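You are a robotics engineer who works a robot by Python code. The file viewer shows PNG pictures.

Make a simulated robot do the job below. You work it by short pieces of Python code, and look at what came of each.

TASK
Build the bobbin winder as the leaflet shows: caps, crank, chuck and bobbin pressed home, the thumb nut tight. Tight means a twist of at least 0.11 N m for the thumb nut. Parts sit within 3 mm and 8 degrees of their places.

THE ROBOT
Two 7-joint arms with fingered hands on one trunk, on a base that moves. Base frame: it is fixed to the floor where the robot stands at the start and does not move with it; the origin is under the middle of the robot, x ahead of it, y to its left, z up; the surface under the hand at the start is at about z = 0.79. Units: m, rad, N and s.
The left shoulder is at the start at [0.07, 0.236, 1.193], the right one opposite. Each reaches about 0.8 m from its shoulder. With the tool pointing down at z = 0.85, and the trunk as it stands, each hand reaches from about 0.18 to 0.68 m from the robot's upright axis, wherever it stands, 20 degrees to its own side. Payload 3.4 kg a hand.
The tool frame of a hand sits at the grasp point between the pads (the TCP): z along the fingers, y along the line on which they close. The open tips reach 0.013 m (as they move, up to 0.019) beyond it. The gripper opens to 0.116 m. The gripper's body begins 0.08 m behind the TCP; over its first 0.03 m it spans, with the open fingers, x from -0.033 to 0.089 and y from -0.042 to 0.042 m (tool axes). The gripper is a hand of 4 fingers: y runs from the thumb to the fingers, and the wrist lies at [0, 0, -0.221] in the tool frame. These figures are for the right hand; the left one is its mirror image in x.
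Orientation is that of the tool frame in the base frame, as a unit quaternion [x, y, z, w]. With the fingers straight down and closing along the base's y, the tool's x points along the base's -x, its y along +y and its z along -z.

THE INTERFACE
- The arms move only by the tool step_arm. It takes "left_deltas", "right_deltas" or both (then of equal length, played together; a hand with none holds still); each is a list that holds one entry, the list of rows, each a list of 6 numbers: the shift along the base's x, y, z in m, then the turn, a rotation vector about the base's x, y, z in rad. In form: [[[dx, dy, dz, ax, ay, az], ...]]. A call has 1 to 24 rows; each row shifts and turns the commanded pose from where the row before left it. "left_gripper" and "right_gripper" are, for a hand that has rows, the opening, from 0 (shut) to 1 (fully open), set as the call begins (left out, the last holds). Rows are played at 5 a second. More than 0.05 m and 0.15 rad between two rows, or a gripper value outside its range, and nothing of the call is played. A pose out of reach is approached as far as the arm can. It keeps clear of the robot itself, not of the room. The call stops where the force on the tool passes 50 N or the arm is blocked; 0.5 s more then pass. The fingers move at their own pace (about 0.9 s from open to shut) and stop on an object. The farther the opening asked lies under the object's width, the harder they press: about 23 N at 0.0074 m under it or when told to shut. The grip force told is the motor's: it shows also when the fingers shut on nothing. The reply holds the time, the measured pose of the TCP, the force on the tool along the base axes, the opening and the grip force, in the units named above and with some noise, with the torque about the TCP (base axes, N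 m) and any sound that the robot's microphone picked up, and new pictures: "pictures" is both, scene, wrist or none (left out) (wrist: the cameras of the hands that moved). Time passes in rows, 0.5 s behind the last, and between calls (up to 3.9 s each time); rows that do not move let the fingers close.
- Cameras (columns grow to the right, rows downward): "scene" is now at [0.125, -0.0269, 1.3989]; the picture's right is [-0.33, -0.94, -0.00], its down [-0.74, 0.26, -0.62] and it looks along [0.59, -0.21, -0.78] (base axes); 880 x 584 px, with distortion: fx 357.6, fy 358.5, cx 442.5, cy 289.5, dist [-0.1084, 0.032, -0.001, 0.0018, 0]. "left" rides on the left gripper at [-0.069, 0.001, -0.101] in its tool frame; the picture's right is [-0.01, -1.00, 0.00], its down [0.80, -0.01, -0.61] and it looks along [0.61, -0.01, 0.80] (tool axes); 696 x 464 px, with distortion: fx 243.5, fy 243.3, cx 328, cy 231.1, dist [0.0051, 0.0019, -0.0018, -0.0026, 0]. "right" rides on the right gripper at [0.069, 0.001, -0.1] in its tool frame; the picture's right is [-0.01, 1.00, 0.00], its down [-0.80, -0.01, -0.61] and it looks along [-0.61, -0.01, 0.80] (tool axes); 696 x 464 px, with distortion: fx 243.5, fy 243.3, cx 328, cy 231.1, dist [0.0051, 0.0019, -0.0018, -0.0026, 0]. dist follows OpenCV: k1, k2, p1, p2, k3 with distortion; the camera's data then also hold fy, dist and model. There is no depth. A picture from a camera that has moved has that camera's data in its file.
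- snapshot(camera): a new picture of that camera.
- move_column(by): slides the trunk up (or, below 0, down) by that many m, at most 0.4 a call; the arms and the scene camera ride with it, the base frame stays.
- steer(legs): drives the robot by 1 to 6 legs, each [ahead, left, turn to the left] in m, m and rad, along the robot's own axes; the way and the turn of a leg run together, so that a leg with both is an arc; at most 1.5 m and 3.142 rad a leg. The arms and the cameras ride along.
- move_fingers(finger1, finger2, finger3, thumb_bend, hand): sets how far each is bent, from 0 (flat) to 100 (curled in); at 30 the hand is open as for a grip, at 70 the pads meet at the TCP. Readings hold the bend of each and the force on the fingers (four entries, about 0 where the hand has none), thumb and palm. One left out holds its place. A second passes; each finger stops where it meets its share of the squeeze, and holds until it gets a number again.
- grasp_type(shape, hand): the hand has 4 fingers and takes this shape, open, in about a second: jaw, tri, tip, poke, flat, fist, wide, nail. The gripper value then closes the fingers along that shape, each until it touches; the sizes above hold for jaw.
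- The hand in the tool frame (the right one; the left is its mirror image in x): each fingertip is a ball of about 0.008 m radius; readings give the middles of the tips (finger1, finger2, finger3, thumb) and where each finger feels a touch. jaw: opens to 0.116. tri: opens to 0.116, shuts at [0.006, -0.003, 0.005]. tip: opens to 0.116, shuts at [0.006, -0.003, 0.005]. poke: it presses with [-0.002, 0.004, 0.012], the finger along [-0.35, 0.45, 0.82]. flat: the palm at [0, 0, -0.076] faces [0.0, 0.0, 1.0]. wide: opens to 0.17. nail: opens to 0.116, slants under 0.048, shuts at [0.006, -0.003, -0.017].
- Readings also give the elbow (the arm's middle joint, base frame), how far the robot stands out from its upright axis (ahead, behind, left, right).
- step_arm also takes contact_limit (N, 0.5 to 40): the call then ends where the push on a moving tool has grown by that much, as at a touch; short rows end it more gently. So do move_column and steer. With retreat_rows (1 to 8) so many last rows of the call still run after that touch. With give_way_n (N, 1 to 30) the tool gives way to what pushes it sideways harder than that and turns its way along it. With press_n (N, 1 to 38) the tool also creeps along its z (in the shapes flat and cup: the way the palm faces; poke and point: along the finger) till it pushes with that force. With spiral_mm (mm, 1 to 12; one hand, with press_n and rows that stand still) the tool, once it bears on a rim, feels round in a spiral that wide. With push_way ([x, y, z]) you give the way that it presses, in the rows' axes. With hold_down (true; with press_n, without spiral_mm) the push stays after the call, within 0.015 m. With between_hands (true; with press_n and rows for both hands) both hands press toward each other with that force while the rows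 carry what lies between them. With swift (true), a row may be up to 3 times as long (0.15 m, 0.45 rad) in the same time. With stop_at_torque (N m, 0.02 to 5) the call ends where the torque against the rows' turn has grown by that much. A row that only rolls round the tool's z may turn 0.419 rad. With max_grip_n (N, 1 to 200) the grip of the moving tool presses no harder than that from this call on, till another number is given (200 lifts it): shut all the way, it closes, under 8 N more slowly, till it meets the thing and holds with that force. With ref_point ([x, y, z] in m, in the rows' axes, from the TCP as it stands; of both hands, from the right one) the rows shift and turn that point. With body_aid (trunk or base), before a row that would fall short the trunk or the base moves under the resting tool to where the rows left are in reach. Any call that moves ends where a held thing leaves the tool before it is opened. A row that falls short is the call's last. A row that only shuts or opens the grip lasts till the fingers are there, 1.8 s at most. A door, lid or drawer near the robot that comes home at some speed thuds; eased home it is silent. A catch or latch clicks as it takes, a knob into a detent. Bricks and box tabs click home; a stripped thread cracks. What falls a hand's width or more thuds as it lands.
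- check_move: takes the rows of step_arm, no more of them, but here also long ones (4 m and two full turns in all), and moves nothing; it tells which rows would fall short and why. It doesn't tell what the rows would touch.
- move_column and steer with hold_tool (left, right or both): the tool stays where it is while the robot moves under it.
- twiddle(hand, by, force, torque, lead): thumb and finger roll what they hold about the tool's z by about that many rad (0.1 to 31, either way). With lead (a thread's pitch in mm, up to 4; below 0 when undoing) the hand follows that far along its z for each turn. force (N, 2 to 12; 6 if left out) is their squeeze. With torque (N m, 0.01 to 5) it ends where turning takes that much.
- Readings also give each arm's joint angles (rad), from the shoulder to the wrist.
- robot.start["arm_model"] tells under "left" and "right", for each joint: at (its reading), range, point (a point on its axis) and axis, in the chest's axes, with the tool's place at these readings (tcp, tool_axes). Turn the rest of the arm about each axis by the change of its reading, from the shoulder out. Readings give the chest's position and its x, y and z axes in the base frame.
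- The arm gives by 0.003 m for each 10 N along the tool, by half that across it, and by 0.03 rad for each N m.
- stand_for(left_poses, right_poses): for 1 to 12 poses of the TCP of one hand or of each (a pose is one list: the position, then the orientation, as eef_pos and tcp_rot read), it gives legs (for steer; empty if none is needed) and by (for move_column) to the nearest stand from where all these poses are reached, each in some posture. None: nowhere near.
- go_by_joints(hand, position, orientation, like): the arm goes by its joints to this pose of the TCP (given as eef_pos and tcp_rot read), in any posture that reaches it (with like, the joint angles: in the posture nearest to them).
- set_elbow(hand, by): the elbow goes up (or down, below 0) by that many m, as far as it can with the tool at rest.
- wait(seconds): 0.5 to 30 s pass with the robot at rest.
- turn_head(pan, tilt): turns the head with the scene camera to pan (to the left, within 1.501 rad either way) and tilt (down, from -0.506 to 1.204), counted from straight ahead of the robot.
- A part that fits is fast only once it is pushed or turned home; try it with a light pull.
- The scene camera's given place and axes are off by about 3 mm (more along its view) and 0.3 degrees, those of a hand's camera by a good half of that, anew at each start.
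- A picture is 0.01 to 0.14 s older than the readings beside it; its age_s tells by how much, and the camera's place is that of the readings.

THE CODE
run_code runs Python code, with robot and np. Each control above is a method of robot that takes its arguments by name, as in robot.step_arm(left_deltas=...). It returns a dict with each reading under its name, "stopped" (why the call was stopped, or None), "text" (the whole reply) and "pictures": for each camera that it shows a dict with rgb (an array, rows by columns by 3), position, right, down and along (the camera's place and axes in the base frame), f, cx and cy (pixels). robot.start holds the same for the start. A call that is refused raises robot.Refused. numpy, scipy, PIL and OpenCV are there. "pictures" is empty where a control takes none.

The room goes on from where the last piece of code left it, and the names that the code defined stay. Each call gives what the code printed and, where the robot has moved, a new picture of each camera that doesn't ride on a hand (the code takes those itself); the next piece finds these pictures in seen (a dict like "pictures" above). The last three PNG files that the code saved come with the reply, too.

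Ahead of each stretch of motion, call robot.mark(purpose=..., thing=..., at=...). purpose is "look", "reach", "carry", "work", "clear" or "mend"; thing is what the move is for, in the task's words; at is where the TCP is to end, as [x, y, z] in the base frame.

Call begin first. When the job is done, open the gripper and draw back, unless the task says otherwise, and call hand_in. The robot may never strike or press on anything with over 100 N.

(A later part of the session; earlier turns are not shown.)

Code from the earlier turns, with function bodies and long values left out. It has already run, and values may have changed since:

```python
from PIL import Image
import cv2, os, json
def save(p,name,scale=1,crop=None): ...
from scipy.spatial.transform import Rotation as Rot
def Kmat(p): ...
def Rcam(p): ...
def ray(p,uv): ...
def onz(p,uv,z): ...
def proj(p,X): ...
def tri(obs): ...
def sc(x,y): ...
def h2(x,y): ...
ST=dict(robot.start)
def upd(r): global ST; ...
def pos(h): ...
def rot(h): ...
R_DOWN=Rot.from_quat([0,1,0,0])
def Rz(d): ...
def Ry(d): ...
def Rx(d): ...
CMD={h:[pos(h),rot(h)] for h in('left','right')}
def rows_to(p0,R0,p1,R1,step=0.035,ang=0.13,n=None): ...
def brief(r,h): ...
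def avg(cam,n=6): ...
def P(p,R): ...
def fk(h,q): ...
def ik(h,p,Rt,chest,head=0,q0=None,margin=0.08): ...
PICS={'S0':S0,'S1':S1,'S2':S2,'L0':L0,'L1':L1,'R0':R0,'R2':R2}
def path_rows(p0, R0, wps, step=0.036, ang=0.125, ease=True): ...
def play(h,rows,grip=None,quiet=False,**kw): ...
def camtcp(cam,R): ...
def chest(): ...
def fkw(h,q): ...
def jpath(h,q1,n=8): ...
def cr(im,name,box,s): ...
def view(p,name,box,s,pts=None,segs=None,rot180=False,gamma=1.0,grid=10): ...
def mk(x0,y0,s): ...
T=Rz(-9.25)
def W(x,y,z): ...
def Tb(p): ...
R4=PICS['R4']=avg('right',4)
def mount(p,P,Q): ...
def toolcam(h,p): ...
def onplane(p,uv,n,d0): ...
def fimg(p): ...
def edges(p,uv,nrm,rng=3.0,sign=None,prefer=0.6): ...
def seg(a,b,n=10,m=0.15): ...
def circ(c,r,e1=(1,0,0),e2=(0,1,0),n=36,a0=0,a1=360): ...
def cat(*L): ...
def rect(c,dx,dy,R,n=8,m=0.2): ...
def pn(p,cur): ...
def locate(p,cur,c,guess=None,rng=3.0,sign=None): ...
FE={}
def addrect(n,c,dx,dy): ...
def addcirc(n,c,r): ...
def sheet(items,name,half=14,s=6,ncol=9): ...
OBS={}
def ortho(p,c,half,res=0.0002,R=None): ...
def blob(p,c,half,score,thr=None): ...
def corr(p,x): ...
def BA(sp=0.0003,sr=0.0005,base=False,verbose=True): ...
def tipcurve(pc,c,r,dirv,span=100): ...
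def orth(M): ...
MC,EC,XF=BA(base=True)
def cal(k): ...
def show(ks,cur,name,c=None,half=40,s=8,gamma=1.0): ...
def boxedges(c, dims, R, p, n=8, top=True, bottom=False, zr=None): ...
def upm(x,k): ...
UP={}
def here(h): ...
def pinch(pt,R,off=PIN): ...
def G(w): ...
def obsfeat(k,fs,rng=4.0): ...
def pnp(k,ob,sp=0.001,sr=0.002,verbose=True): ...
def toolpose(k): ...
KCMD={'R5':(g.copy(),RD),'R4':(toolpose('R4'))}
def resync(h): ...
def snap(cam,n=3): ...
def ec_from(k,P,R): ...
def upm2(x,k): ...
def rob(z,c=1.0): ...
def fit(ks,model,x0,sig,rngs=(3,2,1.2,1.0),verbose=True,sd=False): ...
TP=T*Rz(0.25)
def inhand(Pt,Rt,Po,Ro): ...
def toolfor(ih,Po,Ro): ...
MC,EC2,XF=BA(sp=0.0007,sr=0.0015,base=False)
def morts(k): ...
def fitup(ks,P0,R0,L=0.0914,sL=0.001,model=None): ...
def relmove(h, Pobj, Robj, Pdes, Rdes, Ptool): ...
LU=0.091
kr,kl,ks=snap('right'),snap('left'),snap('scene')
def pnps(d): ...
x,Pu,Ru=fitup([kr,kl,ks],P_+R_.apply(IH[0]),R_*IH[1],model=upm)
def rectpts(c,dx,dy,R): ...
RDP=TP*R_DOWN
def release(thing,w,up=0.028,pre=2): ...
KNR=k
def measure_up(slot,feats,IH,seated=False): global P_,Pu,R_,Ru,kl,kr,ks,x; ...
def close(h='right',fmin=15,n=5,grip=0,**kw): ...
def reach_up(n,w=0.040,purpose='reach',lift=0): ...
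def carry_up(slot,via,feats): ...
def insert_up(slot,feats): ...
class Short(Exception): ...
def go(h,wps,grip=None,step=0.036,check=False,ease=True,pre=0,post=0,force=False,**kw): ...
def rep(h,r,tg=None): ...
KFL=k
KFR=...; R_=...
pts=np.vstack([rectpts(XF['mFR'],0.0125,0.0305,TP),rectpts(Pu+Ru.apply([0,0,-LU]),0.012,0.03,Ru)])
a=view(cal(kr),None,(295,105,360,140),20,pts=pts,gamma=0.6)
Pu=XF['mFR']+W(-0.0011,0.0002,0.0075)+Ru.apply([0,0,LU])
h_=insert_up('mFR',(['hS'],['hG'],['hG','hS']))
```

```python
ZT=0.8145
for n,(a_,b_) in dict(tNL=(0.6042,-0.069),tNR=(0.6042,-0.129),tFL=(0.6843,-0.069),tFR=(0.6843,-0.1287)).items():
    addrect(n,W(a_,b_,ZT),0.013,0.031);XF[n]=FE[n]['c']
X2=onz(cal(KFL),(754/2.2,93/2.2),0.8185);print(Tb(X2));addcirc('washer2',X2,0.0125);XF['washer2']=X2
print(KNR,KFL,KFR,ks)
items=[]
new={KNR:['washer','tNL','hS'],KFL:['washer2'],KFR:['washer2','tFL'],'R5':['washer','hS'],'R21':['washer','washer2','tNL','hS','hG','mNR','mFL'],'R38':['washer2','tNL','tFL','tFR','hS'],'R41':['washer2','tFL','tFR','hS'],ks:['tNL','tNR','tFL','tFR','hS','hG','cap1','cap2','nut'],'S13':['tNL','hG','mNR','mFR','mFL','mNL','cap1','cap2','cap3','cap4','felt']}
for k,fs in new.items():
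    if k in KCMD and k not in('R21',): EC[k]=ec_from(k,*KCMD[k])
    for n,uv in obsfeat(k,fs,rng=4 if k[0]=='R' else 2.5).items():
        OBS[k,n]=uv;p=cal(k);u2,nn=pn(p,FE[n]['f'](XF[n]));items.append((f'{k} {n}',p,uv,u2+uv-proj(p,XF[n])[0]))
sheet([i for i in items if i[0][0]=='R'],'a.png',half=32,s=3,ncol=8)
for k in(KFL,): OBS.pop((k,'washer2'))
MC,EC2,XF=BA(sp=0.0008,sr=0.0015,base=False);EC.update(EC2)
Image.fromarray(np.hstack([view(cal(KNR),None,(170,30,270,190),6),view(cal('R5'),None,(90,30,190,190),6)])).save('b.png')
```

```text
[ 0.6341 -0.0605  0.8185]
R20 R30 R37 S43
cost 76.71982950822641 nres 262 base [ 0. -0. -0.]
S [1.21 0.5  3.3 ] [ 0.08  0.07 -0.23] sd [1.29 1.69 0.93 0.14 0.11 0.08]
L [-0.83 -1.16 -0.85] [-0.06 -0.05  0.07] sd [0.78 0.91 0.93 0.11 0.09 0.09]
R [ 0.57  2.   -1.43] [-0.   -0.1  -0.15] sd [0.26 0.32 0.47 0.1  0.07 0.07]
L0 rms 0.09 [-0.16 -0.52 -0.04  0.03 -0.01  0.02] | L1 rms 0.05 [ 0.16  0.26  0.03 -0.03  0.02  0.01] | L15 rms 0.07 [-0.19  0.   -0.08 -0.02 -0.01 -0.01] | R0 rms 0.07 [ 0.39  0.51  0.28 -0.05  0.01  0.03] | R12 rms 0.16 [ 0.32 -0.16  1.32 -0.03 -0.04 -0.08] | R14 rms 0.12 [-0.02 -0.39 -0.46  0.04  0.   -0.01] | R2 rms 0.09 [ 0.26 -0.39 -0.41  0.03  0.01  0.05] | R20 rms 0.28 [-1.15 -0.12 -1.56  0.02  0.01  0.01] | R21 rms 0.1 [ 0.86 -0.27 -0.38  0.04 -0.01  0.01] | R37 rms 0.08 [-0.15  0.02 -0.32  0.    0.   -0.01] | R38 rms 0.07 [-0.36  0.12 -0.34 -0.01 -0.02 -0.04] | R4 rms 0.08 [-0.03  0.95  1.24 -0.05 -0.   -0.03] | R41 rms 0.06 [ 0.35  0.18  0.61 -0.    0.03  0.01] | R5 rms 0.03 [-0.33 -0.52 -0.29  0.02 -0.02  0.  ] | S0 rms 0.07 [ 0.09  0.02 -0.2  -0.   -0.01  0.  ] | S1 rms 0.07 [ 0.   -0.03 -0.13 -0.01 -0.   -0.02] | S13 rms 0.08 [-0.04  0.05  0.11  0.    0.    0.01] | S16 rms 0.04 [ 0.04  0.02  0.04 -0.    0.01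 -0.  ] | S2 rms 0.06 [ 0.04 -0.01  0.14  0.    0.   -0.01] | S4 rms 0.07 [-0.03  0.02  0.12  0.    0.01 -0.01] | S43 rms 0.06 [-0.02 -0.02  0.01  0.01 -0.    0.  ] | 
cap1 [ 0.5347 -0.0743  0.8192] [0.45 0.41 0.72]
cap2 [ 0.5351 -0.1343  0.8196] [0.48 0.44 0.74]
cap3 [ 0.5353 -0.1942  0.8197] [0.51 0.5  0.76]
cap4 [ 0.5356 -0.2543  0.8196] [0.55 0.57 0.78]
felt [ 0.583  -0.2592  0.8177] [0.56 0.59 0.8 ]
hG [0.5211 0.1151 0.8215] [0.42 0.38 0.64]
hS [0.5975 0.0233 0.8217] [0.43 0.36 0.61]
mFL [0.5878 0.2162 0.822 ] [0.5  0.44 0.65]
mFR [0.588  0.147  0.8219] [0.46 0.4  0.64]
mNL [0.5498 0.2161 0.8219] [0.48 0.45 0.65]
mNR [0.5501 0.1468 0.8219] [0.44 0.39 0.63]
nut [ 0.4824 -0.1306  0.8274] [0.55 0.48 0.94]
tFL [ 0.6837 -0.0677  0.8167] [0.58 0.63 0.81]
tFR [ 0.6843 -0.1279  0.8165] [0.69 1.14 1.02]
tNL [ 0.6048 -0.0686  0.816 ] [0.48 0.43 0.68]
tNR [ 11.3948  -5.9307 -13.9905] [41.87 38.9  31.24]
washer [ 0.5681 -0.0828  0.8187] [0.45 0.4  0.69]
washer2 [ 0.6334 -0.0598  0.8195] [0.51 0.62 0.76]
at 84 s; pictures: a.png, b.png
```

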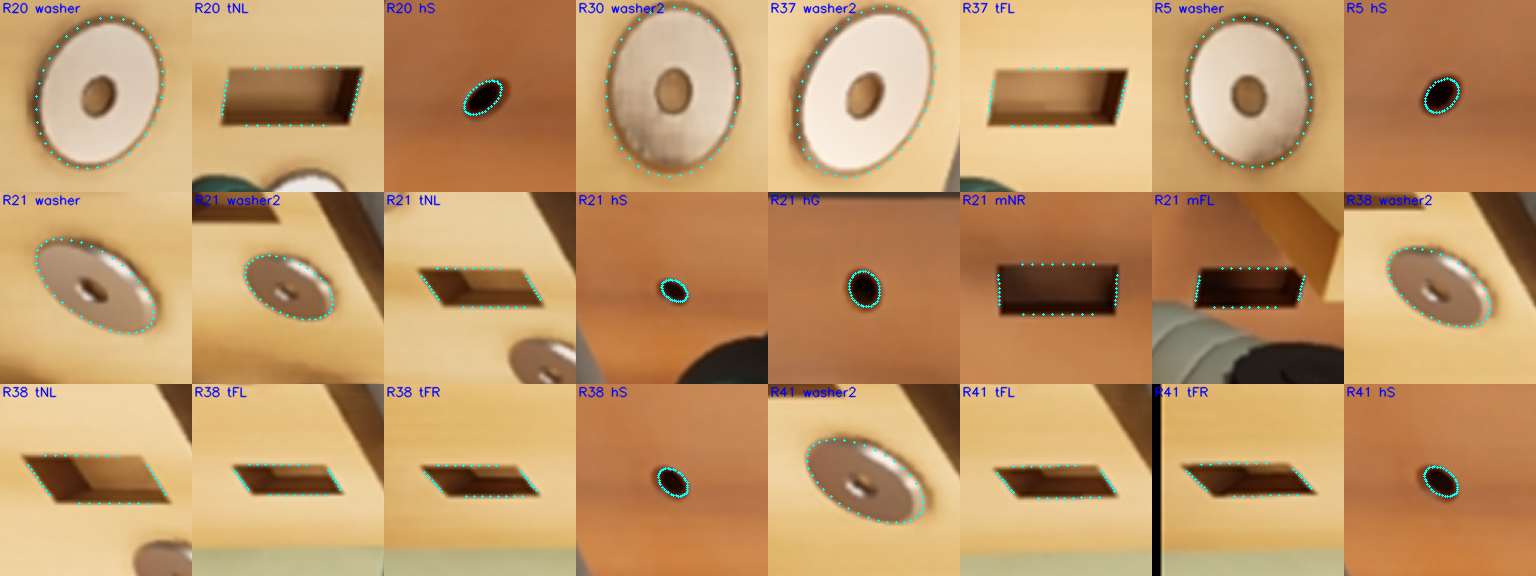

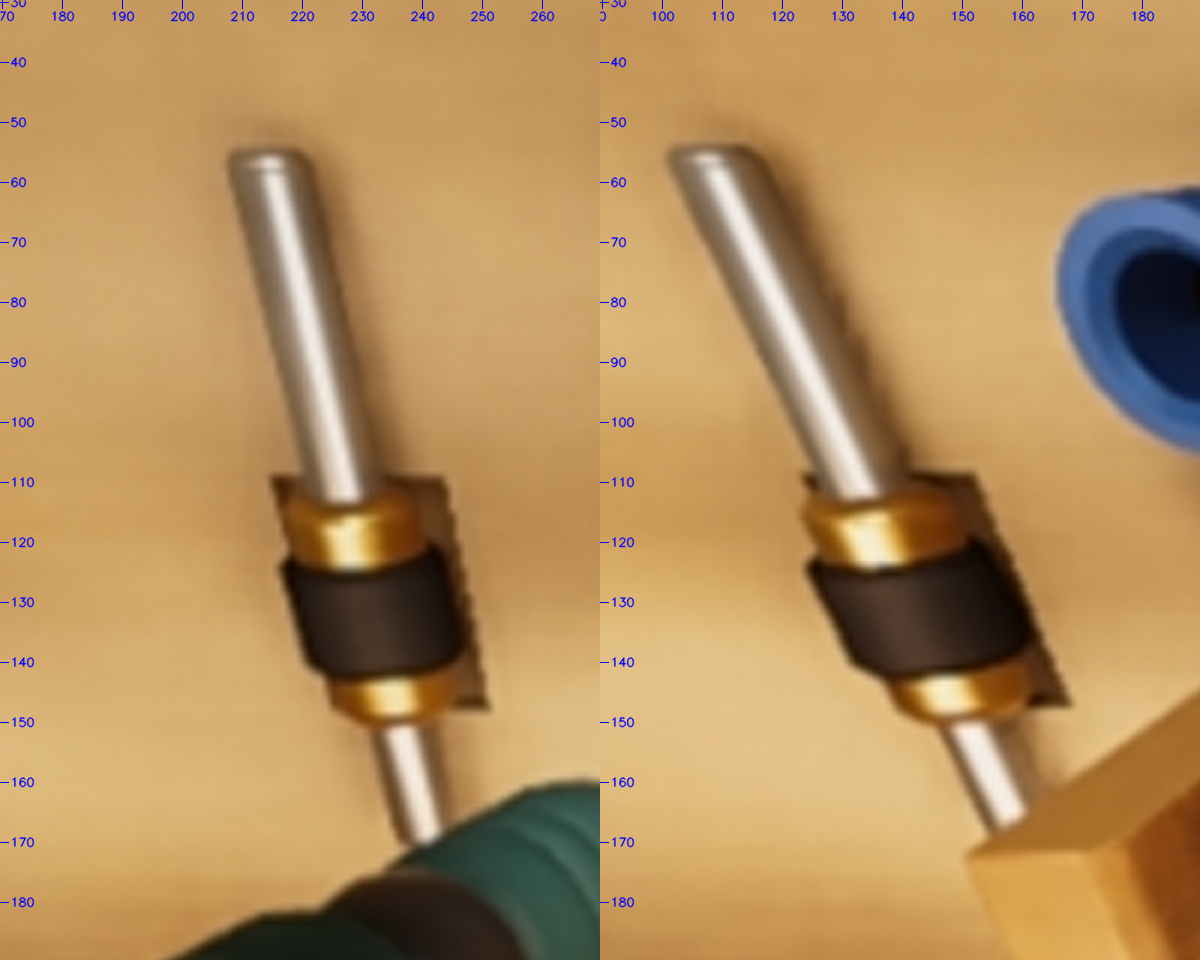

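```python
OBS.pop((ks,'tNR'));XF['tNR']=W(0.605,-0.1286,0.8163);FE['tNR']['c']=XF['tNR'];ZT=0.8163
for n in XF: FE[n]['c']=XF[n].copy()
def unit(v): v=np.array(v,float);return v/np.linalg.norm(v)
def cylsil(p,c,ax,r,s0,s1,n=8,m=0.1,sides=(1,-1)):
    ax=unit(ax);o=p['position']-c;o=o-ax*(o@ax);d=np.linalg.norm(o);e1=o/d;e2=np.cross(ax,e1);ca=r/d;sa=np.sqrt(1-ca*ca)
    return cat(*[seg(c+ax*s0+r*(ca*e1+sg*sa*e2),c+ax*s1+r*(ca*e1+sg*sa*e2),n,m) for sg in sides])
def cylarc(p,c,ax,r,s,span=65,n=9,back=False):
    ax=unit(ax);o=p['position']-c;o=o-ax*(o@ax);e1=unit(o)*(-1 if back else 1)
    return circ(c+ax*s,r,e1,np.cross(ax,e1),n,-span,span)
def axis_of(yaw,pitch): return (T*Rot.from_euler('ZY',[yaw,pitch])).apply([1,0,0])
def spm(x,k):
    p=cal(k);c=W(*x[:3]);ax=axis_of(x[3],x[4]);rr,rR,hR,Lf,Lb,rc,hc=x[5:12]
    L=[cylsil(p,c,ax,rr,-Lf+0.002,-0.016,12),cylsil(p,c,ax,rR,-hR,hR,5,0.2),cylarc(p,c,ax,rR,hR,50),cylarc(p,c,ax,rr-0.0003,-Lf,40,4,back=(p['position']-c)@ax<-Lf)]
    if k not in('R5','R20'): L+=[cylsil(p,c,ax,rr,0.017,Lb-0.001,4),cylarc(p,c,ax,rr-0.0003,Lb,40,4)]
    if k in('R5','R20','R4','R12'): L+=[cylarc(p,c,ax,rc,-hR,40,6),cylarc(p,c,ax,rc-0.0008,hc,40,6)]
    return cat(*L)
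ks_=['R20','R5','R12','R4','R2','S2']
SPX=fit(ks_,spm,[0.6045,-0.1925,0.8203,0.004,0,0.004,0.009,0.006,0.046,0.026,0.007,0.0125],[.002,.002,.002,.02,.02,.001,.001,.001,.003,.003,.001,.001],rngs=(3,3,2,1.2,1),sd=True);print(SPX)
show(['R20','R12','R4'],lambda k:spm(SPX,k),'a.png',half=66,s=4)
def whm(x,k):
    p=cal(k);c=W(*x[:3]);ax=axis_of(x[3],x[4]);Rw,hw,rr,Lf,rc,hc=x[5:11];e1=np.array([0,0,1.]);e1=unit(e1-ax*(e1@ax));e2=np.cross(e1,ax)
    a0,a1={'R37':(-30,120),'R12':(-100,-10),'R4':(-100,-20),'R2':(5,110)}.get(k,(-110,110))
    L=[circ(c-ax*hw,Rw,e1,e2,24,a0,a1),cylsil(p,c,ax,rr,-Lf+0.002,-0.016,10)]
    b0,b1={'R37':(-25,30),'R12':(-60,-20),'R4':(-60,-20),'R2':(5,45)}.get(k,(-30,60))
    L+=[circ(c+ax*hw,Rw,e1,e2,12,b0,b1)]
    if k[0]=='R': L+=[cylarc(p,c,ax,rc,-hw,50,8),cylarc(p,c,ax,rr-0.0003,-Lf,40,4,back=(p['position']-c)@ax<-Lf)]
    return cat(*L)
ks_=['R37','R12','R4','R2','S1','S16']
WHX=fit(ks_[:-1],whm,[0.683,-0.233,0.864,0.004,0,0.06,0.006,0.004,0.044,0.011,0.0125],[.002,.002,.003,.02,.02,.002,.001,.001,.003,.002,.001],rngs=(5,4,3,2,1.2,1),sd=True);print(WHX)
show(['R37','R12','S1'],lambda k:whm(WHX,k),'b.png',half={'R':130,'S':40},s=2)
```

```text
med res px 0.27 n 352 sd [ 0.17  0.22  0.4   6.91 12.34  0.06  0.11  0.14  0.22  0.39  0.91  0.31]
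[ 0.604  -0.1927  0.8189 -0.0056 -0.0145  0.0028  0.0094  0.0076  0.0458  0.0263  0.0072  0.0141]
med res px 0.21 n 258 sd [0.27 0.24 0.35 3.38 4.69 0.22 0.11 0.07 0.29 0.52 1.  ]
[ 0.6795 -0.2326  0.8653 -0.0041  0.0081  0.0587  0.0051  0.0021  0.0411  0.0125  0.0125]
at 84 s; pictures: a.png, b.png
```

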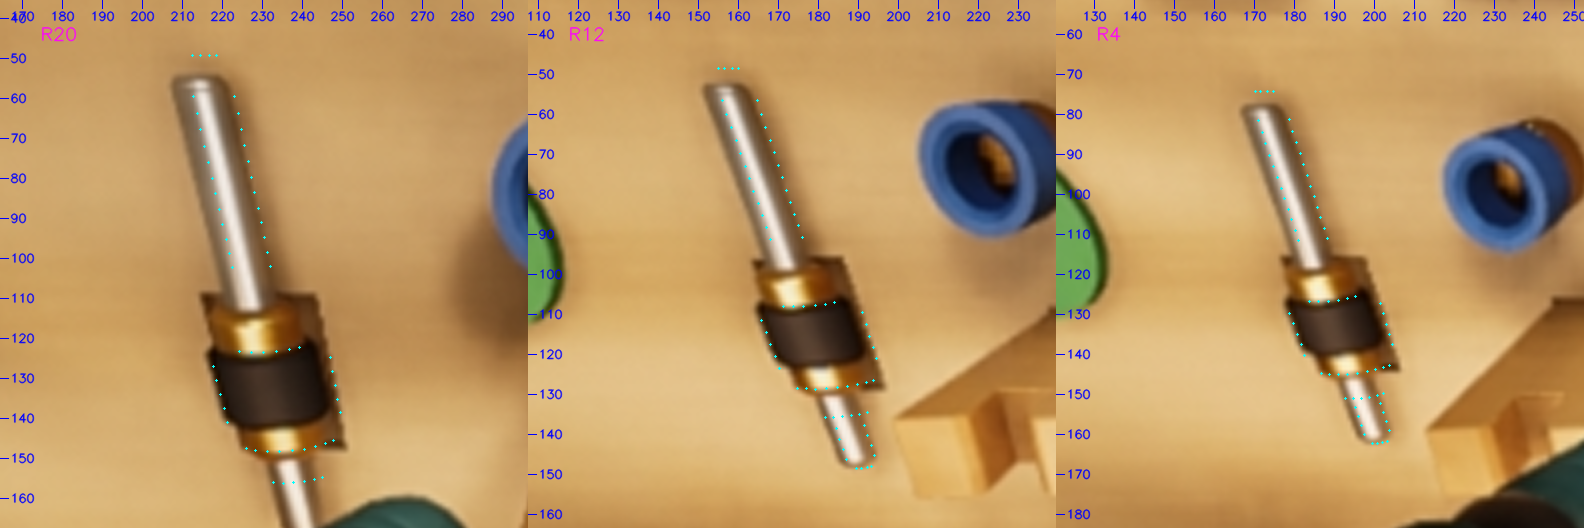

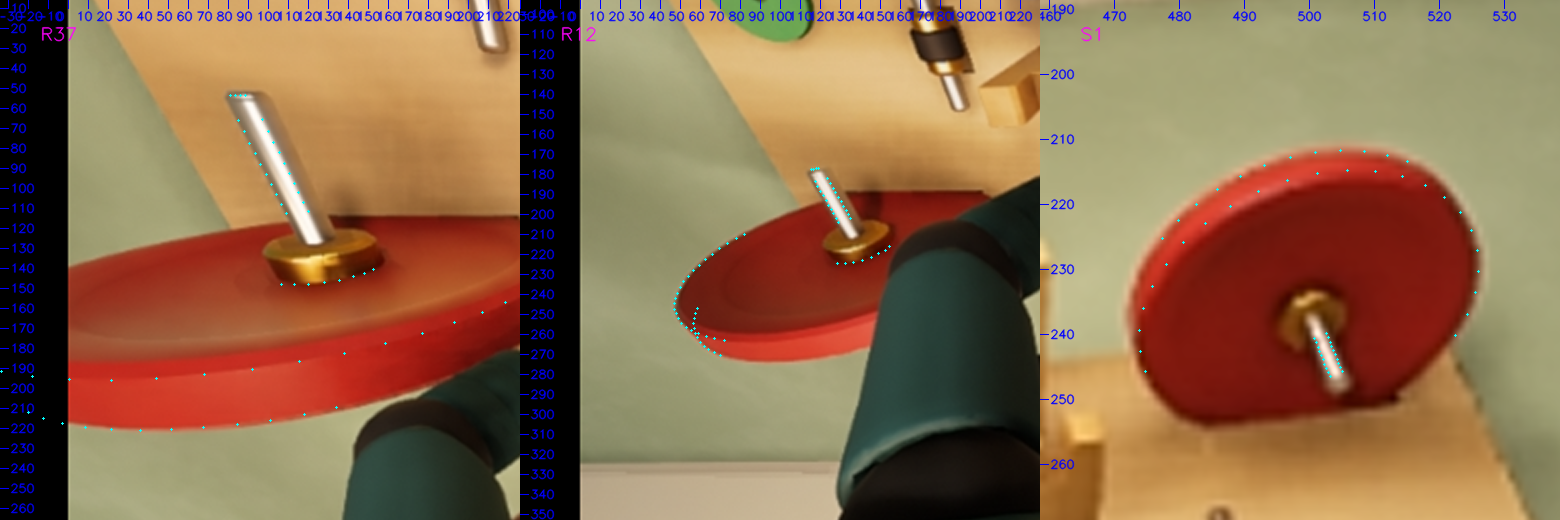

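```python
p=cal('R20');za=0.8203
for n,uv,z in(('rodL',(207.5,58),za),('rodR',(221.7,58),za),('rod end',(214.4,54.5),za),('rod2',(226.6,108),za),('rolL',(218.2,133),za),('rolR',(245.8,131),za),('rol f top',(229,124.5),za+0.0085),('rol b top',(233.5,142.8),za+0.0085),('col f top',(227,113.5),za+0.004),('col b top',(236,150.3),za+0.006),('pocket',(214.7,109),ZT),('pocket',(243.5,109),ZT),('pocket',(251.3,147.8),ZT)): print(n,Tb(onz(p,uv,z)))
print('back end',Tb(onz(cal('R12'),(190,148),za+0.0035)))
print('roller',[Tb(tri([(cal('R20'),(231.7,132.3)),(cal('R5'),(143,131.5)),(cal('R12'),(178.2,115.8)),(cal('R4'),(190.8,132.8)),(cal('R2'),(268.6,169.6))])[0])])
X,res=tri([(cal('R37'),(89.3,53)),(cal('R12'),(118.3,178.5)),(cal('R4'),(137.5,192)),(cal('R5'),(64,212))]);print('axle end',Tb(X),res)
def whm(x,k):
    p=cal(k);c=W(*x[:3]);ax=axis_of(x[3],x[4]);Rw,hw=x[5:7];e1=np.array([0,0,1.]);e1=unit(e1-ax*(e1@ax));e2=np.cross(e1,ax)
    fr={'R37':[(-10,30),(95,120)],'R12':[(-100,-75),(-30,0)],'R4':[(-110,-70)],'R2':[(80,120)]}.get(k,[(-115,-60),(-20,30)])
    bk={'R37':[(-10,30)],'R12':[(-30,0)],'R4':[(-30,-5)],'R2':[(-5,45)]}.get(k,[(-15,70)])
    return cat(*[circ(c-ax*hw,Rw,e1,e2,10,*a) for a in fr],*[circ(c+ax*hw,Rw,e1,e2,14,*a) for a in bk])
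WHX=fit(['R37','R12','R4','R2','S1','S0'],whm,[0.679,-0.233,0.865,0.004,0,0.0595,0.006],[.002,.002,.003,.01,.01,.002,.001],rngs=(5,4,3,2,1.2,1),sd=True);print(WHX)
show(['R37','R12','S1'],lambda k:whm(WHX,k),'b.png',half={'R':130,'S':40},s=2)
p=cal('R37');print('hub face top',[Tb(onplane(p,uv,T.apply([1,0,0]),WHX[0]-0.0125)) for uv in((98,133),(157,129))])
view(p,'a.png',(70,40,190,160),8)
```

```text
rodL [ 0.5622 -0.1976  0.8203]
rodR [ 0.5622 -0.1894  0.8203]
rod end [ 0.5606 -0.1931  0.8203]
rod2 [ 0.5883 -0.1934  0.8203]
rolL [ 0.6038 -0.2031  0.8203]
rolR [ 0.6024 -0.184   0.8203]
rol f top [ 0.5962 -0.1912  0.8288]
rol b top [ 0.6076 -0.1911  0.8288]
col f top [ 0.5907 -0.1925  0.8243]
col b top [ 0.6135 -0.1915  0.8263]
pocket [ 0.5897 -0.2029  0.8163]
pocket [ 0.5896 -0.1839  0.8163]
pocket [ 0.6151 -0.1838  0.8163]
back end [ 0.629  -0.1916  0.8238]
roller [array([ 0.6032, -0.1937,  0.8198])]
axle end [ 0.6384 -0.2303  0.8665] [array([-1.3,  0.3]), array([ 1. , -0.5]), array([-0. , -0.4]), array([-0.4,  0.9])]
med res px 0.15 n 168 sd [0.29 0.31 0.43 2.81 3.43 0.21 0.08]
[ 0.6794 -0.2318  0.8643 -0.0019  0.0015  0.06    0.005 ]
hub face top [array([ 0.6669, -0.2326,  0.8805]), array([ 0.6669, -0.2103,  0.8731])]
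at 84 s; pictures: b.png, a.png
```

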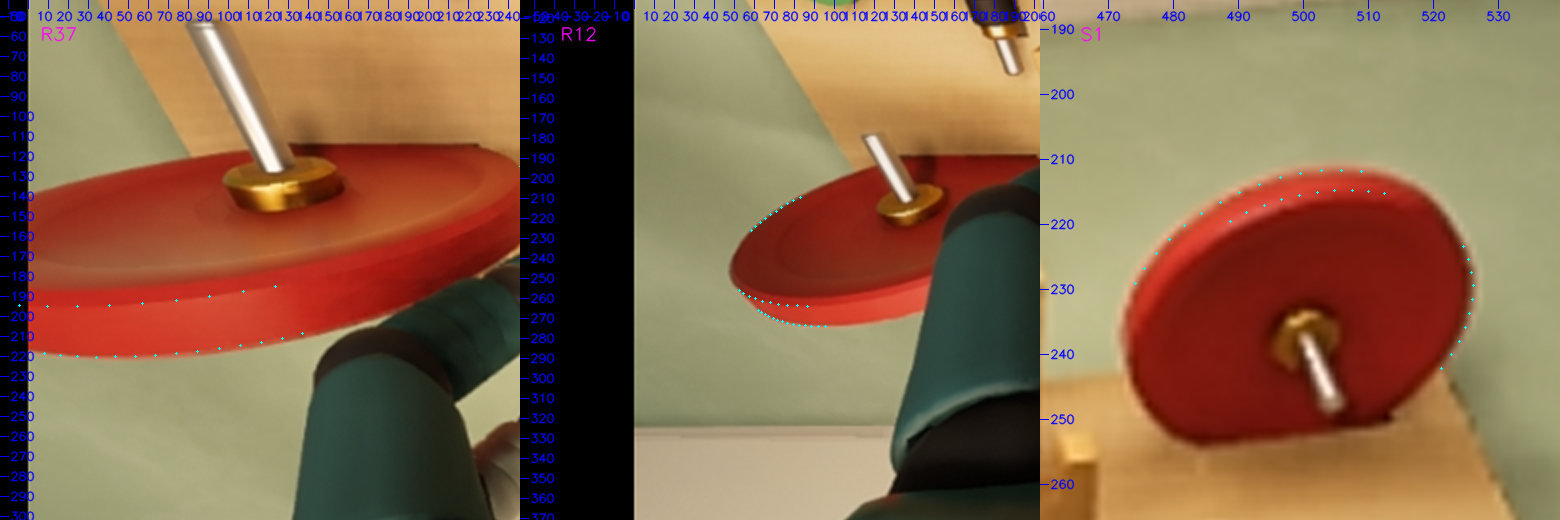

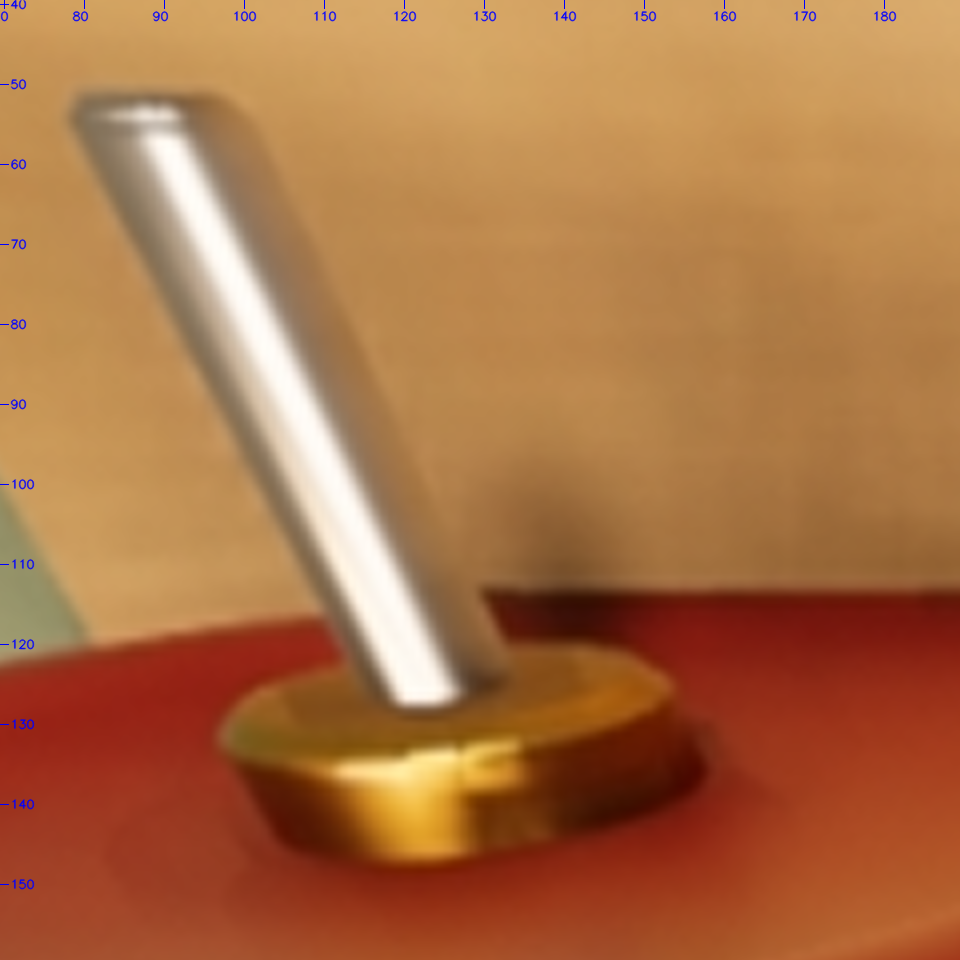

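```python
tcc=corr(toolcam('right',R4),MC['R'])
for n,uv in dict(w116=(507,215),w044=(492,215),w026=(473.6,210),w000=(435,205)).items(): print(n,onplane(tcc,uv,[1,0,0],0.030))
Image.fromarray(np.hstack([view(PICS[k],None,(310,140,560,370),2.1,grid=20,gamma=0.6) for k in('R2','R4','R21')])).save('a.png')
def chm(x,k):
    p=cal(k);c=W(*x[:3]);return cat(circ(c,x[3],n=24),cylsil(p,c,[0,0,-1],x[3],0.001,0.012,4)) if k not in('R20','R12') else circ(c,x[3],n=24)
CHX=fit(['R20','R5','R12','R4','R2','S2'],chm,[0.5715,-0.139,0.8485,0.009],[.002,.002,.002,.001],rngs=(4,3,2,1.2,1),sd=True);print(CHX)
show(['R20','R5','R4'],lambda k:chm(CHX,k),'b.png',half=40,s=6)
```

```text
w116 [ 0.03    0.051  -0.0455]
w044 [ 0.03    0.0468 -0.0454]
w026 [ 0.03    0.043  -0.0427]
w000 [ 0.03    0.0328 -0.0398]
med res px 0.2 n 167 sd [0.07 0.13 0.34 0.05]
[ 0.5722 -0.1395  0.8485  0.0095]
at 84 s; pictures: a.png, b.png
```

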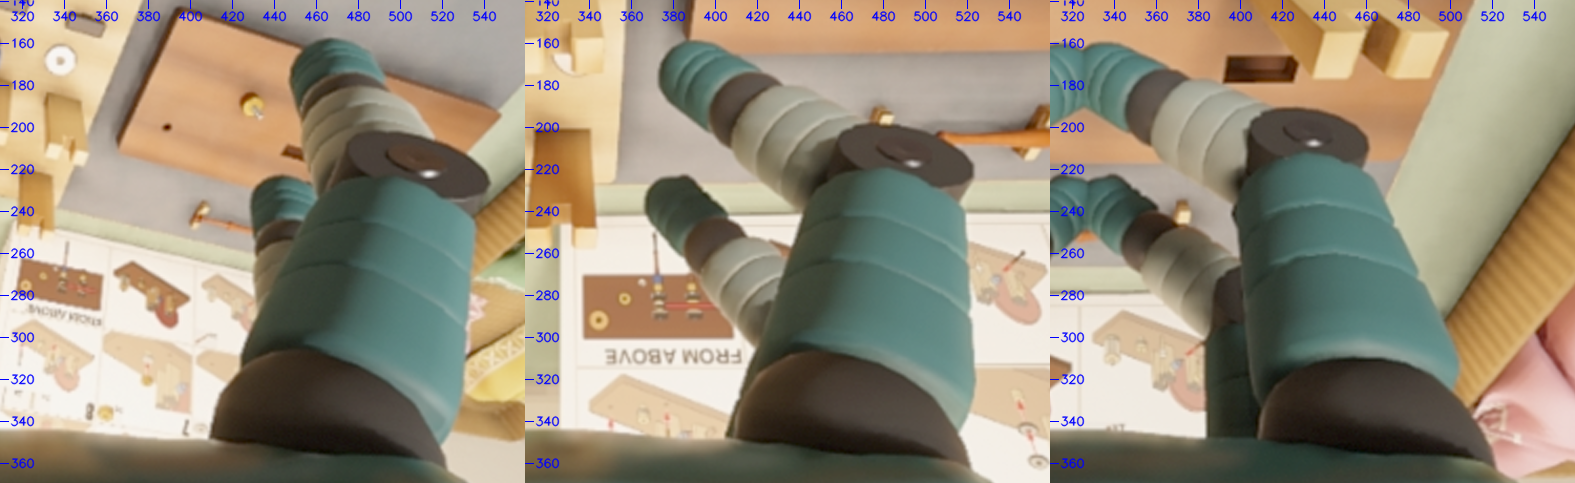

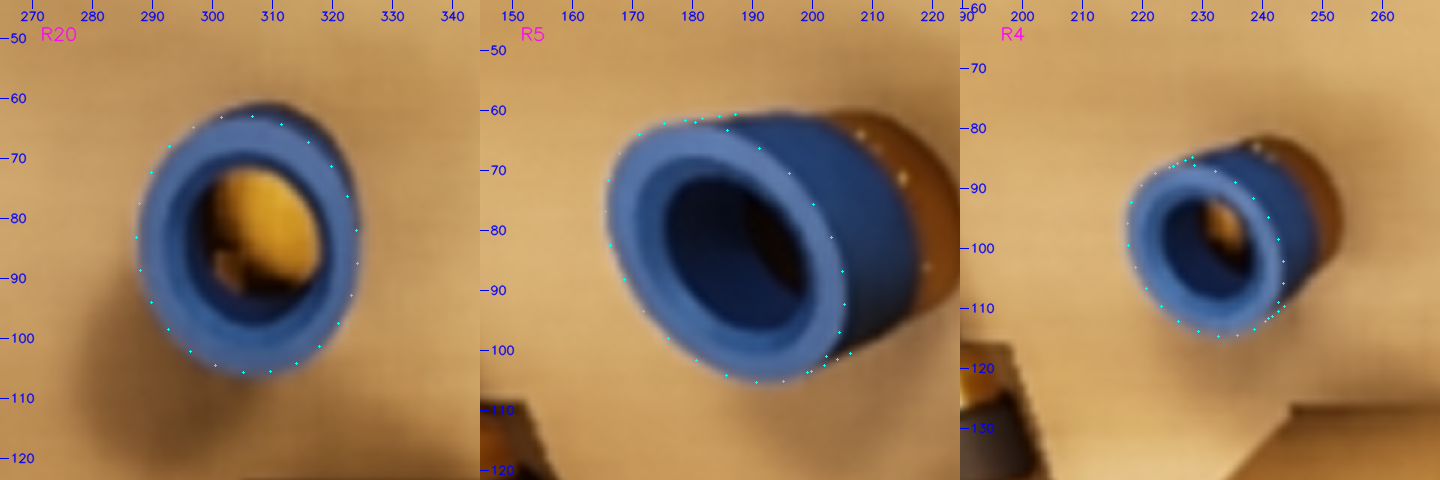

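```python
def finger_pts(w):
    ws=[0,0.026,0.044,0.116];I=lambda v:np.interp(w,ws,v)
    return [np.array([w/2+0.008,0.005]),np.array([I([0.019,0.031,0.039,0.063]),I([-0.007,-0.007,-0.007,-0.010])]),np.array([I([0.038,0.048,0.052,0.056]),I([-0.032,-0.035,-0.037,-0.039])]),np.array([0.032,-0.074])]
def hand_spheres(wn,wf,h='right'):
    S=[];mx=1 if h=='right' else -1
    for sx,w in((1,wn),(-1,wf)):
        J=finger_pts(w)
        for sy in(1,-1):
            for a,b,r0,r1,n in((J[0],J[1],0.008,0.0085,5),(J[1],J[2],0.009,0.0105,8),(J[2],J[3],0.011,0.0125,8)):
                for t in np.linspace(0,1,n): q=a+(b-a)*t;S.append([mx*sx*0.019,sy*q[0],q[1],r0+(r1-r0)*t])
    for x_ in np.linspace(-0.02,0.02,4):
        for y_ in np.linspace(-0.029,0.029,5):
            for z_ in(-0.089,-0.105,-0.12): S.append([x_,y_,z_,0.013])
    for z_ in(-0.15,-0.175,-0.2,-0.221): S.append([0,0,z_,0.042])
    for x_,z_ in((0.071,-0.098),(0.074,-0.112),(0.052,-0.115)): S.append([mx*x_,0,z_,0.019])
    return np.array(S)
def cylpts(c,ax,r,s0,s1,d=0.002):
    ax=unit(ax);e1=unit(np.cross(ax,[0.3,0.5,0.8]));e2=np.cross(ax,e1);o=[]
    for s in np.linspace(s0,s1,max(2,int(abs(s1-s0)/d)+1)): o.append(circ(np.array(c)+ax*s,r,e1,e2,max(8,int(6.3*r/d)))[0])
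    for s in(s0,s1):
        for rr in np.arange(0,r,d*1.5): o.append(circ(np.array(c)+ax*s,rr,e1,e2,max(1,int(6.3*rr/d/1.5)))[0])
    return np.vstack(o)
def boxpts(c,dims,R,d=0.002):
    g=[np.linspace(-s/2,s/2,max(2,int(s/d)+1)) for s in dims];G_=np.stack(np.meshgrid(*g,indexing='ij'),-1).reshape(-1,3)
    G_=G_[(np.abs(np.abs(G_)-np.array(dims)/2)<1e-9).any(1)];return np.array(c)+R.apply(G_)
from scipy.spatial import cKDTree
EX=TP.apply([1,0,0]);EY=TP.apply([0,1,0]);EZ=np.array([0,0,1.]);ZP=0.8219;ZU=ZP+0.0777
OB={}
def setob(n,P): OB[n]=cKDTree(P)
def wheelpts(c): return np.vstack([cylpts(c,EX,0.06,-0.006,0.006),cylpts(c,EX,0.004,-0.042,0.027),cylpts(c,EX,0.012,-0.0125,0.0125)])
setob('wheel',wheelpts(W(0.6795,-0.2318,0.8645)));setob('chuck',cylpts(W(*CHX[:3]),EZ,0.0095,-0.032,0))
for n in('mNL','mNR','mFL','mFR'): setob(n,boxpts(XF[n]+[0,0,0.0389],(0.012,0.03,0.0777),TP))
for i in range(1,5): setob('cap%d'%i,boxpts(XF['cap%d'%i],(0.013,0.03,0.006),TP))
def clear(P,R,wn,wf=None,h='right',names=None,floor=None,show=True):
    S=hand_spheres(wn,wn if wf is None else wf,h);C=P+R.apply(S[:,:3]);out={}
    for n in(names or OB):
        d=OB[n].query(C)[0]-S[:,3]
        if d.min()<0.015: out[n]=round(float(d.min())*1000,1)
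    if floor is not None: out['floor']=round(float((C[:,2]-S[:,3]).min()-floor)*1000,1)
    return out
tiles=[]
for k,w in(('R2',0.116),('R5',0.035),('R21',-0.005)):
    S=hand_spheres(w,w)[:84];pc=corr(toolcam('right',PICS[k]),MC['R']);cur=np.vstack([tipcurve(pc,s[:3],s[3],[0,0,1],180)[0] for s in S[:21:2]])
    a=view(pc,None,(310,140,560,370),2.1,grid=20,gamma=0.6)
    for u in proj(pc,cur): cv2.circle(a,(int(2.1*(u[0]-310)),int(2.1*(u[1]-140))),1,(255,0,255),-1)
    tiles.append(a)
Image.fromarray(np.hstack(tiles)).save('a.png')
PINF=np.array([-0.019,0,0.005]);SPC=W(0.6025,-0.1935,0.8203);BR=(XF['mNR']+XF['mFR'])/2;BL_=(XF['mNL']+XF['mFL'])/2;ZA=ZU-0.010
for lean in(0,10,15,20,25):
    R=TP*Ry(lean)*R_DOWN;g=pinch([SPC[0],SPC[1],ZT+0.0088],R,PINF);pl=pinch([BR[0],BR[1],ZA+0.0048],R,PINF)
    q,e,ea,_=ik('right',g,R,*chest());q2,e2,ea2,_=ik('right',pl,R,*chest())
    print(lean,clear(g,R,0.026,floor=ZT),clear(pl,R,0.0,0.016),clear(pl,R,0.026),q.round(2),round(ea,3),q2.round(2),round(ea2,3))
```

```text
0 {'chuck': -2.1, 'floor': 0.8} {'mNR': 4.8, 'mFR': 5.1} {'mNR': 6.3, 'mFR': 6.3} [ 0.96  1.39 -1.33  1.73 -1.74  1.24  2.22] 0.0 [ 1.15  0.49 -1.25  1.6  -1.94  1.68  2.9 ] 0.0
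10 {'chuck': -0.1, 'floor': 0.8} {'mNR': 4.5, 'mFR': 4.9} {'mNR': 5.9, 'mFR': 6.3} [ 0.95  1.26 -1.25  1.53 -1.65  1.45  2.11] 0.0 [ 1.16  0.43 -1.21  1.42 -1.8   1.74  2.79] 0.0
15 {'wheel': 11.3, 'chuck': 1.1, 'floor': 0.8} {'mNR': 4.6, 'mFR': 4.6} {'mNR': 5.9, 'mFL': 14.9, 'mFR': 6.3} [ 0.96  1.19 -1.22  1.42 -1.63  1.55  2.07] 0.0 [ 1.16  0.39 -1.19  1.31 -1.75  1.78  2.73] 0.0
20 {'wheel': 6.9, 'chuck': 2.8, 'floor': 0.8} {'mNR': 5.1, 'mFR': 4.3} {'mNR': 6.3, 'mFL': 14.2, 'mFR': 6.3} [ 0.97  1.11 -1.19  1.3  -1.62  1.65  2.02] 0.0 [ 1.17  0.35 -1.17  1.2  -1.7   1.82  2.67] 0.0
25 {'wheel': 2.1, 'chuck': 4.2, 'floor': 0.8} {'mNR': 5.1, 'mFR': 3.9} {'mNR': 6.3, 'mFL': 13.4, 'mFR': 6.3} [ 0.98  1.03 -1.18  1.16 -1.62  1.75  1.96] 0.0 [ 1.18  0.3  -1.15  1.07 -1.66  1.87  2.61] 0.0
at 84 s; pictures: a.png
```

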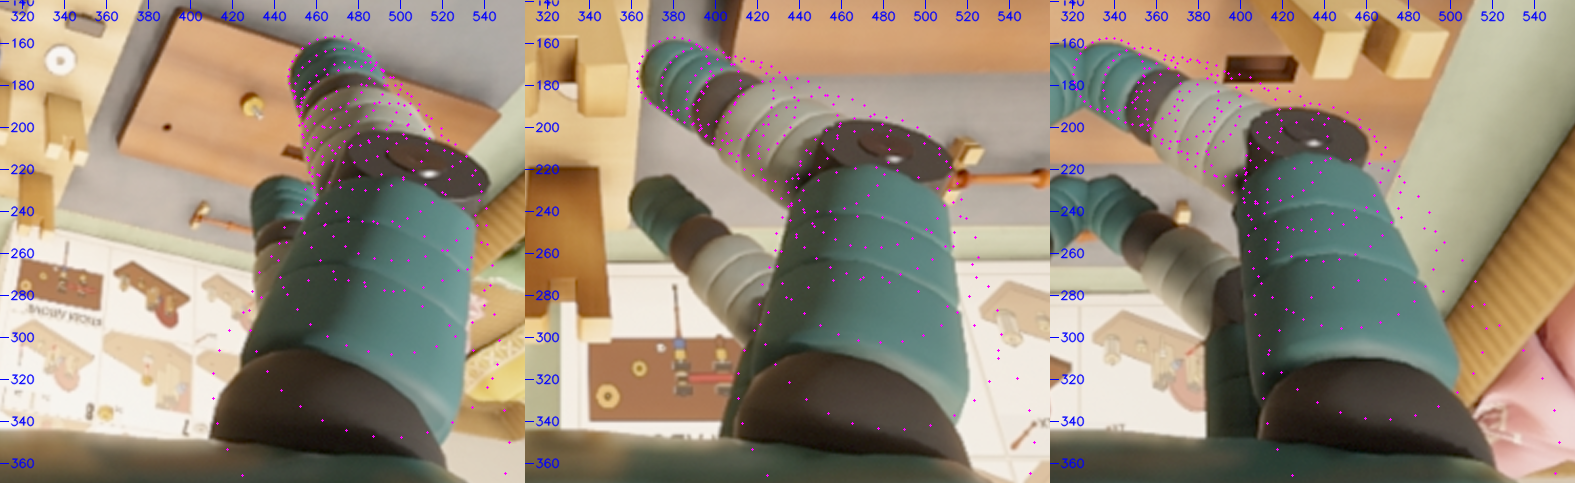

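```python
release('upright',0.040,up=0.03)
kU=snap('right');kUl=snap('left');kUs=snap('scene')
RS=TP*Ry(20)*R_DOWN;g=pinch([SPC[0],SPC[1],ZT+0.0088],RS,PINF);p0=CMD['right'][0]
wps=[(p0+W(-0.008,-0.12,0.015),TP*Ry(7)*R_DOWN),(g+W(-0.006,0.05,0.095),TP*Ry(17)*R_DOWN),(g+W(-0.003,0,0.055),RS),(g+[0,0,0.02],RS,0.018)]
def pathclear(h,wps,wn,wf=None,names=None,n=12,floor=None):
    P0,R0_=CMD[h];out={}
    for w in wps:
        rv=(w[1]*R0_.inv()).as_rotvec()
        for t in np.linspace(0,1,n):
            for k,v in clear(P0+(w[0]-P0)*t,Rot.from_rotvec(rv*t)*R0_,wn,wf,h,names,floor).items(): out[k]=min(out.get(k,999),v)
        P0,R0_=np.array(w[0]),w[1]
    return out
pc_=pathclear('right',wps+[(g,RS)],0.026);print(pc_)
assert min(pc_.values())>2
robot.mark(purpose='reach',thing='spindle',at=g.tolist())
r=go('right',wps,grip=G(0.026))
kr=snap('right');view(cal(kr),'a.png',(130,60,530,320),3.5,pts=list(XF.values())+[SPC],grid=20)
```

```text
[86.7] r cmd=[0.6059 0.1454 0.927 ] read-cmd=[-1.3  0.2  0.3] cam-cmd=[ 0.8 -0.1  0. ] rot=[ 0.  -0.2  0.1] F'=[-0.2  0.1  0.1] Tq'=[-0.02  0.04  0.  ] w=0.0407 ff=[0.0, 0.0, 0.0, 0.0, 0.0, 0.1] stop=None
{'mFR': 14.9, 'wheel': 6.9, 'chuck': 2.8}
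[90.5] r cmd=[ 0.5864 -0.1936  0.8563] read-cmd=[ 0.2 -0.1 -2.1] cam-cmd=[ 1.2  0.  -0. ] rot=[-0.1 -0.3 -0.1] F'=[-0.6 -0.8  0. ] Tq'=[ 0.02 -0.02 -0.02] w=0.0258 ff=[0.0, 0.1, 0.1, 0.0, 0.1, 0.0] stop=None
at 90 s; pictures: scene, a.png
```

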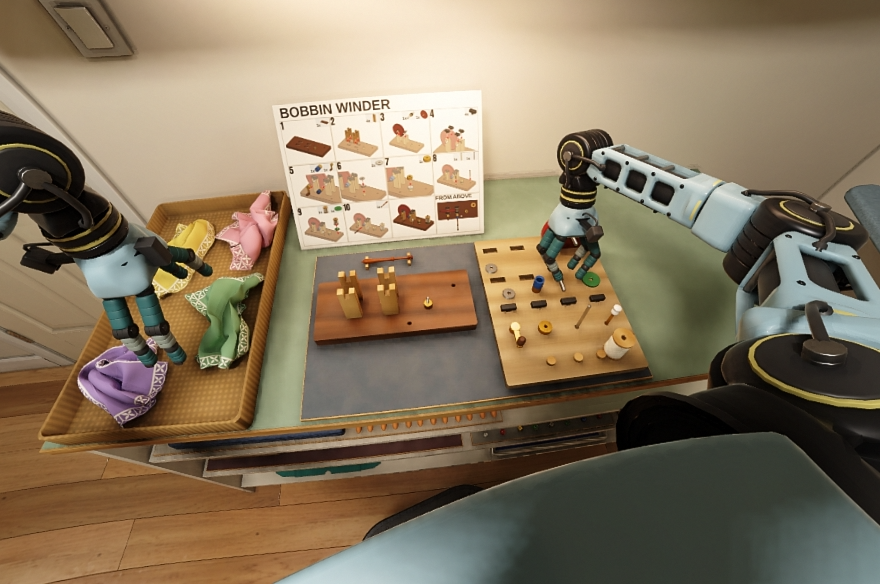

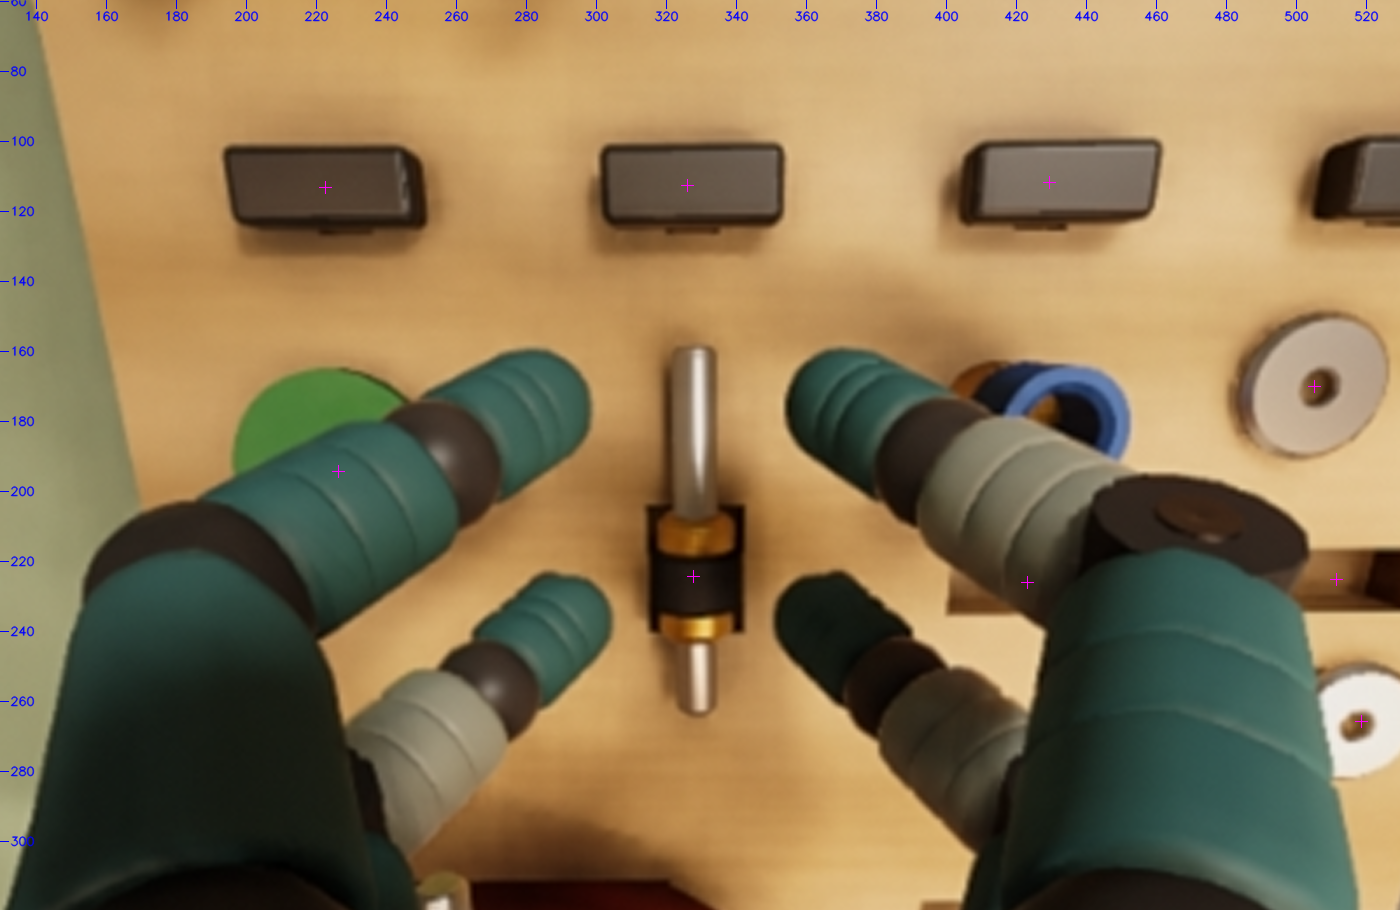

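```python
KSP=kr
ob=obsfeat(kr,['cap1','cap2','cap3','cap4','washer']);pnp(kr,ob);P_,R_=toolpose(kr);print('tool-cmd',Tb(P_-CMD['right'][0])*1000)
p=cal(kr)
for n,uv,z in(('rod end',(327.8,158.5),za),('back end',(328.3,264),za+0.003),('rol f top',(328.3,218.3),za+0.009),('rol b top',(328.3,235.8),za+0.009),('pocket',(314.3,204),ZT),('pocket',(342,240),ZT)): print(n,Tb(onz(p,uv,z)))
tg=g-(P_-CMD['right'][0])*[1,1,1]
r=go('right',[(tg+[0,0,0.006],RS,0.007),(tg-[0,0,0.0005],RS,0.003)],ease=False,contact_limit=3)
k1=snap('right')
ok=close(fmin=8,n=8,max_grip_n=12);print(ok,ST['right_fingertips'])
k2=snap('right')
Image.fromarray(np.hstack([view(cal(k),None,(250,130,410,310),5,grid=20) for k in(k1,k2)])).save('a.png')
```

```text
R47 pnp shift T-frame mm [-1.02 -0.14 -0.93] deg [-0.11  0.04 -0.3 ] {'cap1': [-0.2, 0.0], 'cap2': [0.0, 0.6], 'cap3': [1.3, -1.3], 'cap4': [-0.2, -0.6], 'washer': [-0.1, 0.4]}
tool-cmd [ 0.1399 -0.5253 -0.9753]
rod end [ 0.5597 -0.1937  0.8203]
back end [ 0.6285 -0.194   0.8233]
rol f top [ 0.5948 -0.1937  0.8293]
rol b top [ 0.6061 -0.1938  0.8293]
pocket [ 0.5884 -0.2029  0.8163]
pocket [ 0.6137 -0.1845  0.8163]
[92.0] r cmd=[ 0.5862 -0.193   0.8368] read-cmd=[ 0.5  0.3 -1.7] cam-cmd=[ 1.1 -0.7 -0.4] rot=[-0.1 -0.3 -0.1] F'=[-0.3 -0.5  1.2] Tq'=[ 0.   -0.01 -0.01] w=0.0258 ff=[0.0, 0.1, 0.5, 0.0, 0.1, 0.1] stop=None
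[94.9] r cmd=[ 0.5862 -0.193   0.8368] read-cmd=[0.4 0.5 1.7] cam-cmd=[2.9 0.6 1.1] rot=[-0.  -0.4 -0.1] F'=[0.2 0.  2.6] Tq'=[ 0.01 -0.06 -0.02] w=0.0049 ff=[0.0, 4.6, 4.3, 0.0, 0.1, 0.0] stop=None
  wait 0.0034 5.1 [0.1, 4.6, 4.6, 0.1, 0.1, 0.1]
  wait 0.0034 4.8 [0.1, 4.5, 4.5, 0.1, 0.0, 0.0]
  wait 0.0034 5.0 [0.1, 4.5, 4.5, 0.0, 0.0, 0.0]
False [[0.019, 0.0069, 0.0043], [-0.0191, 0.0124, 0.0039], [-0.0188, -0.0125, 0.0048], [0.0195, -0.0064, 0.0034]]
at 97 s; pictures: scene, a.png
```

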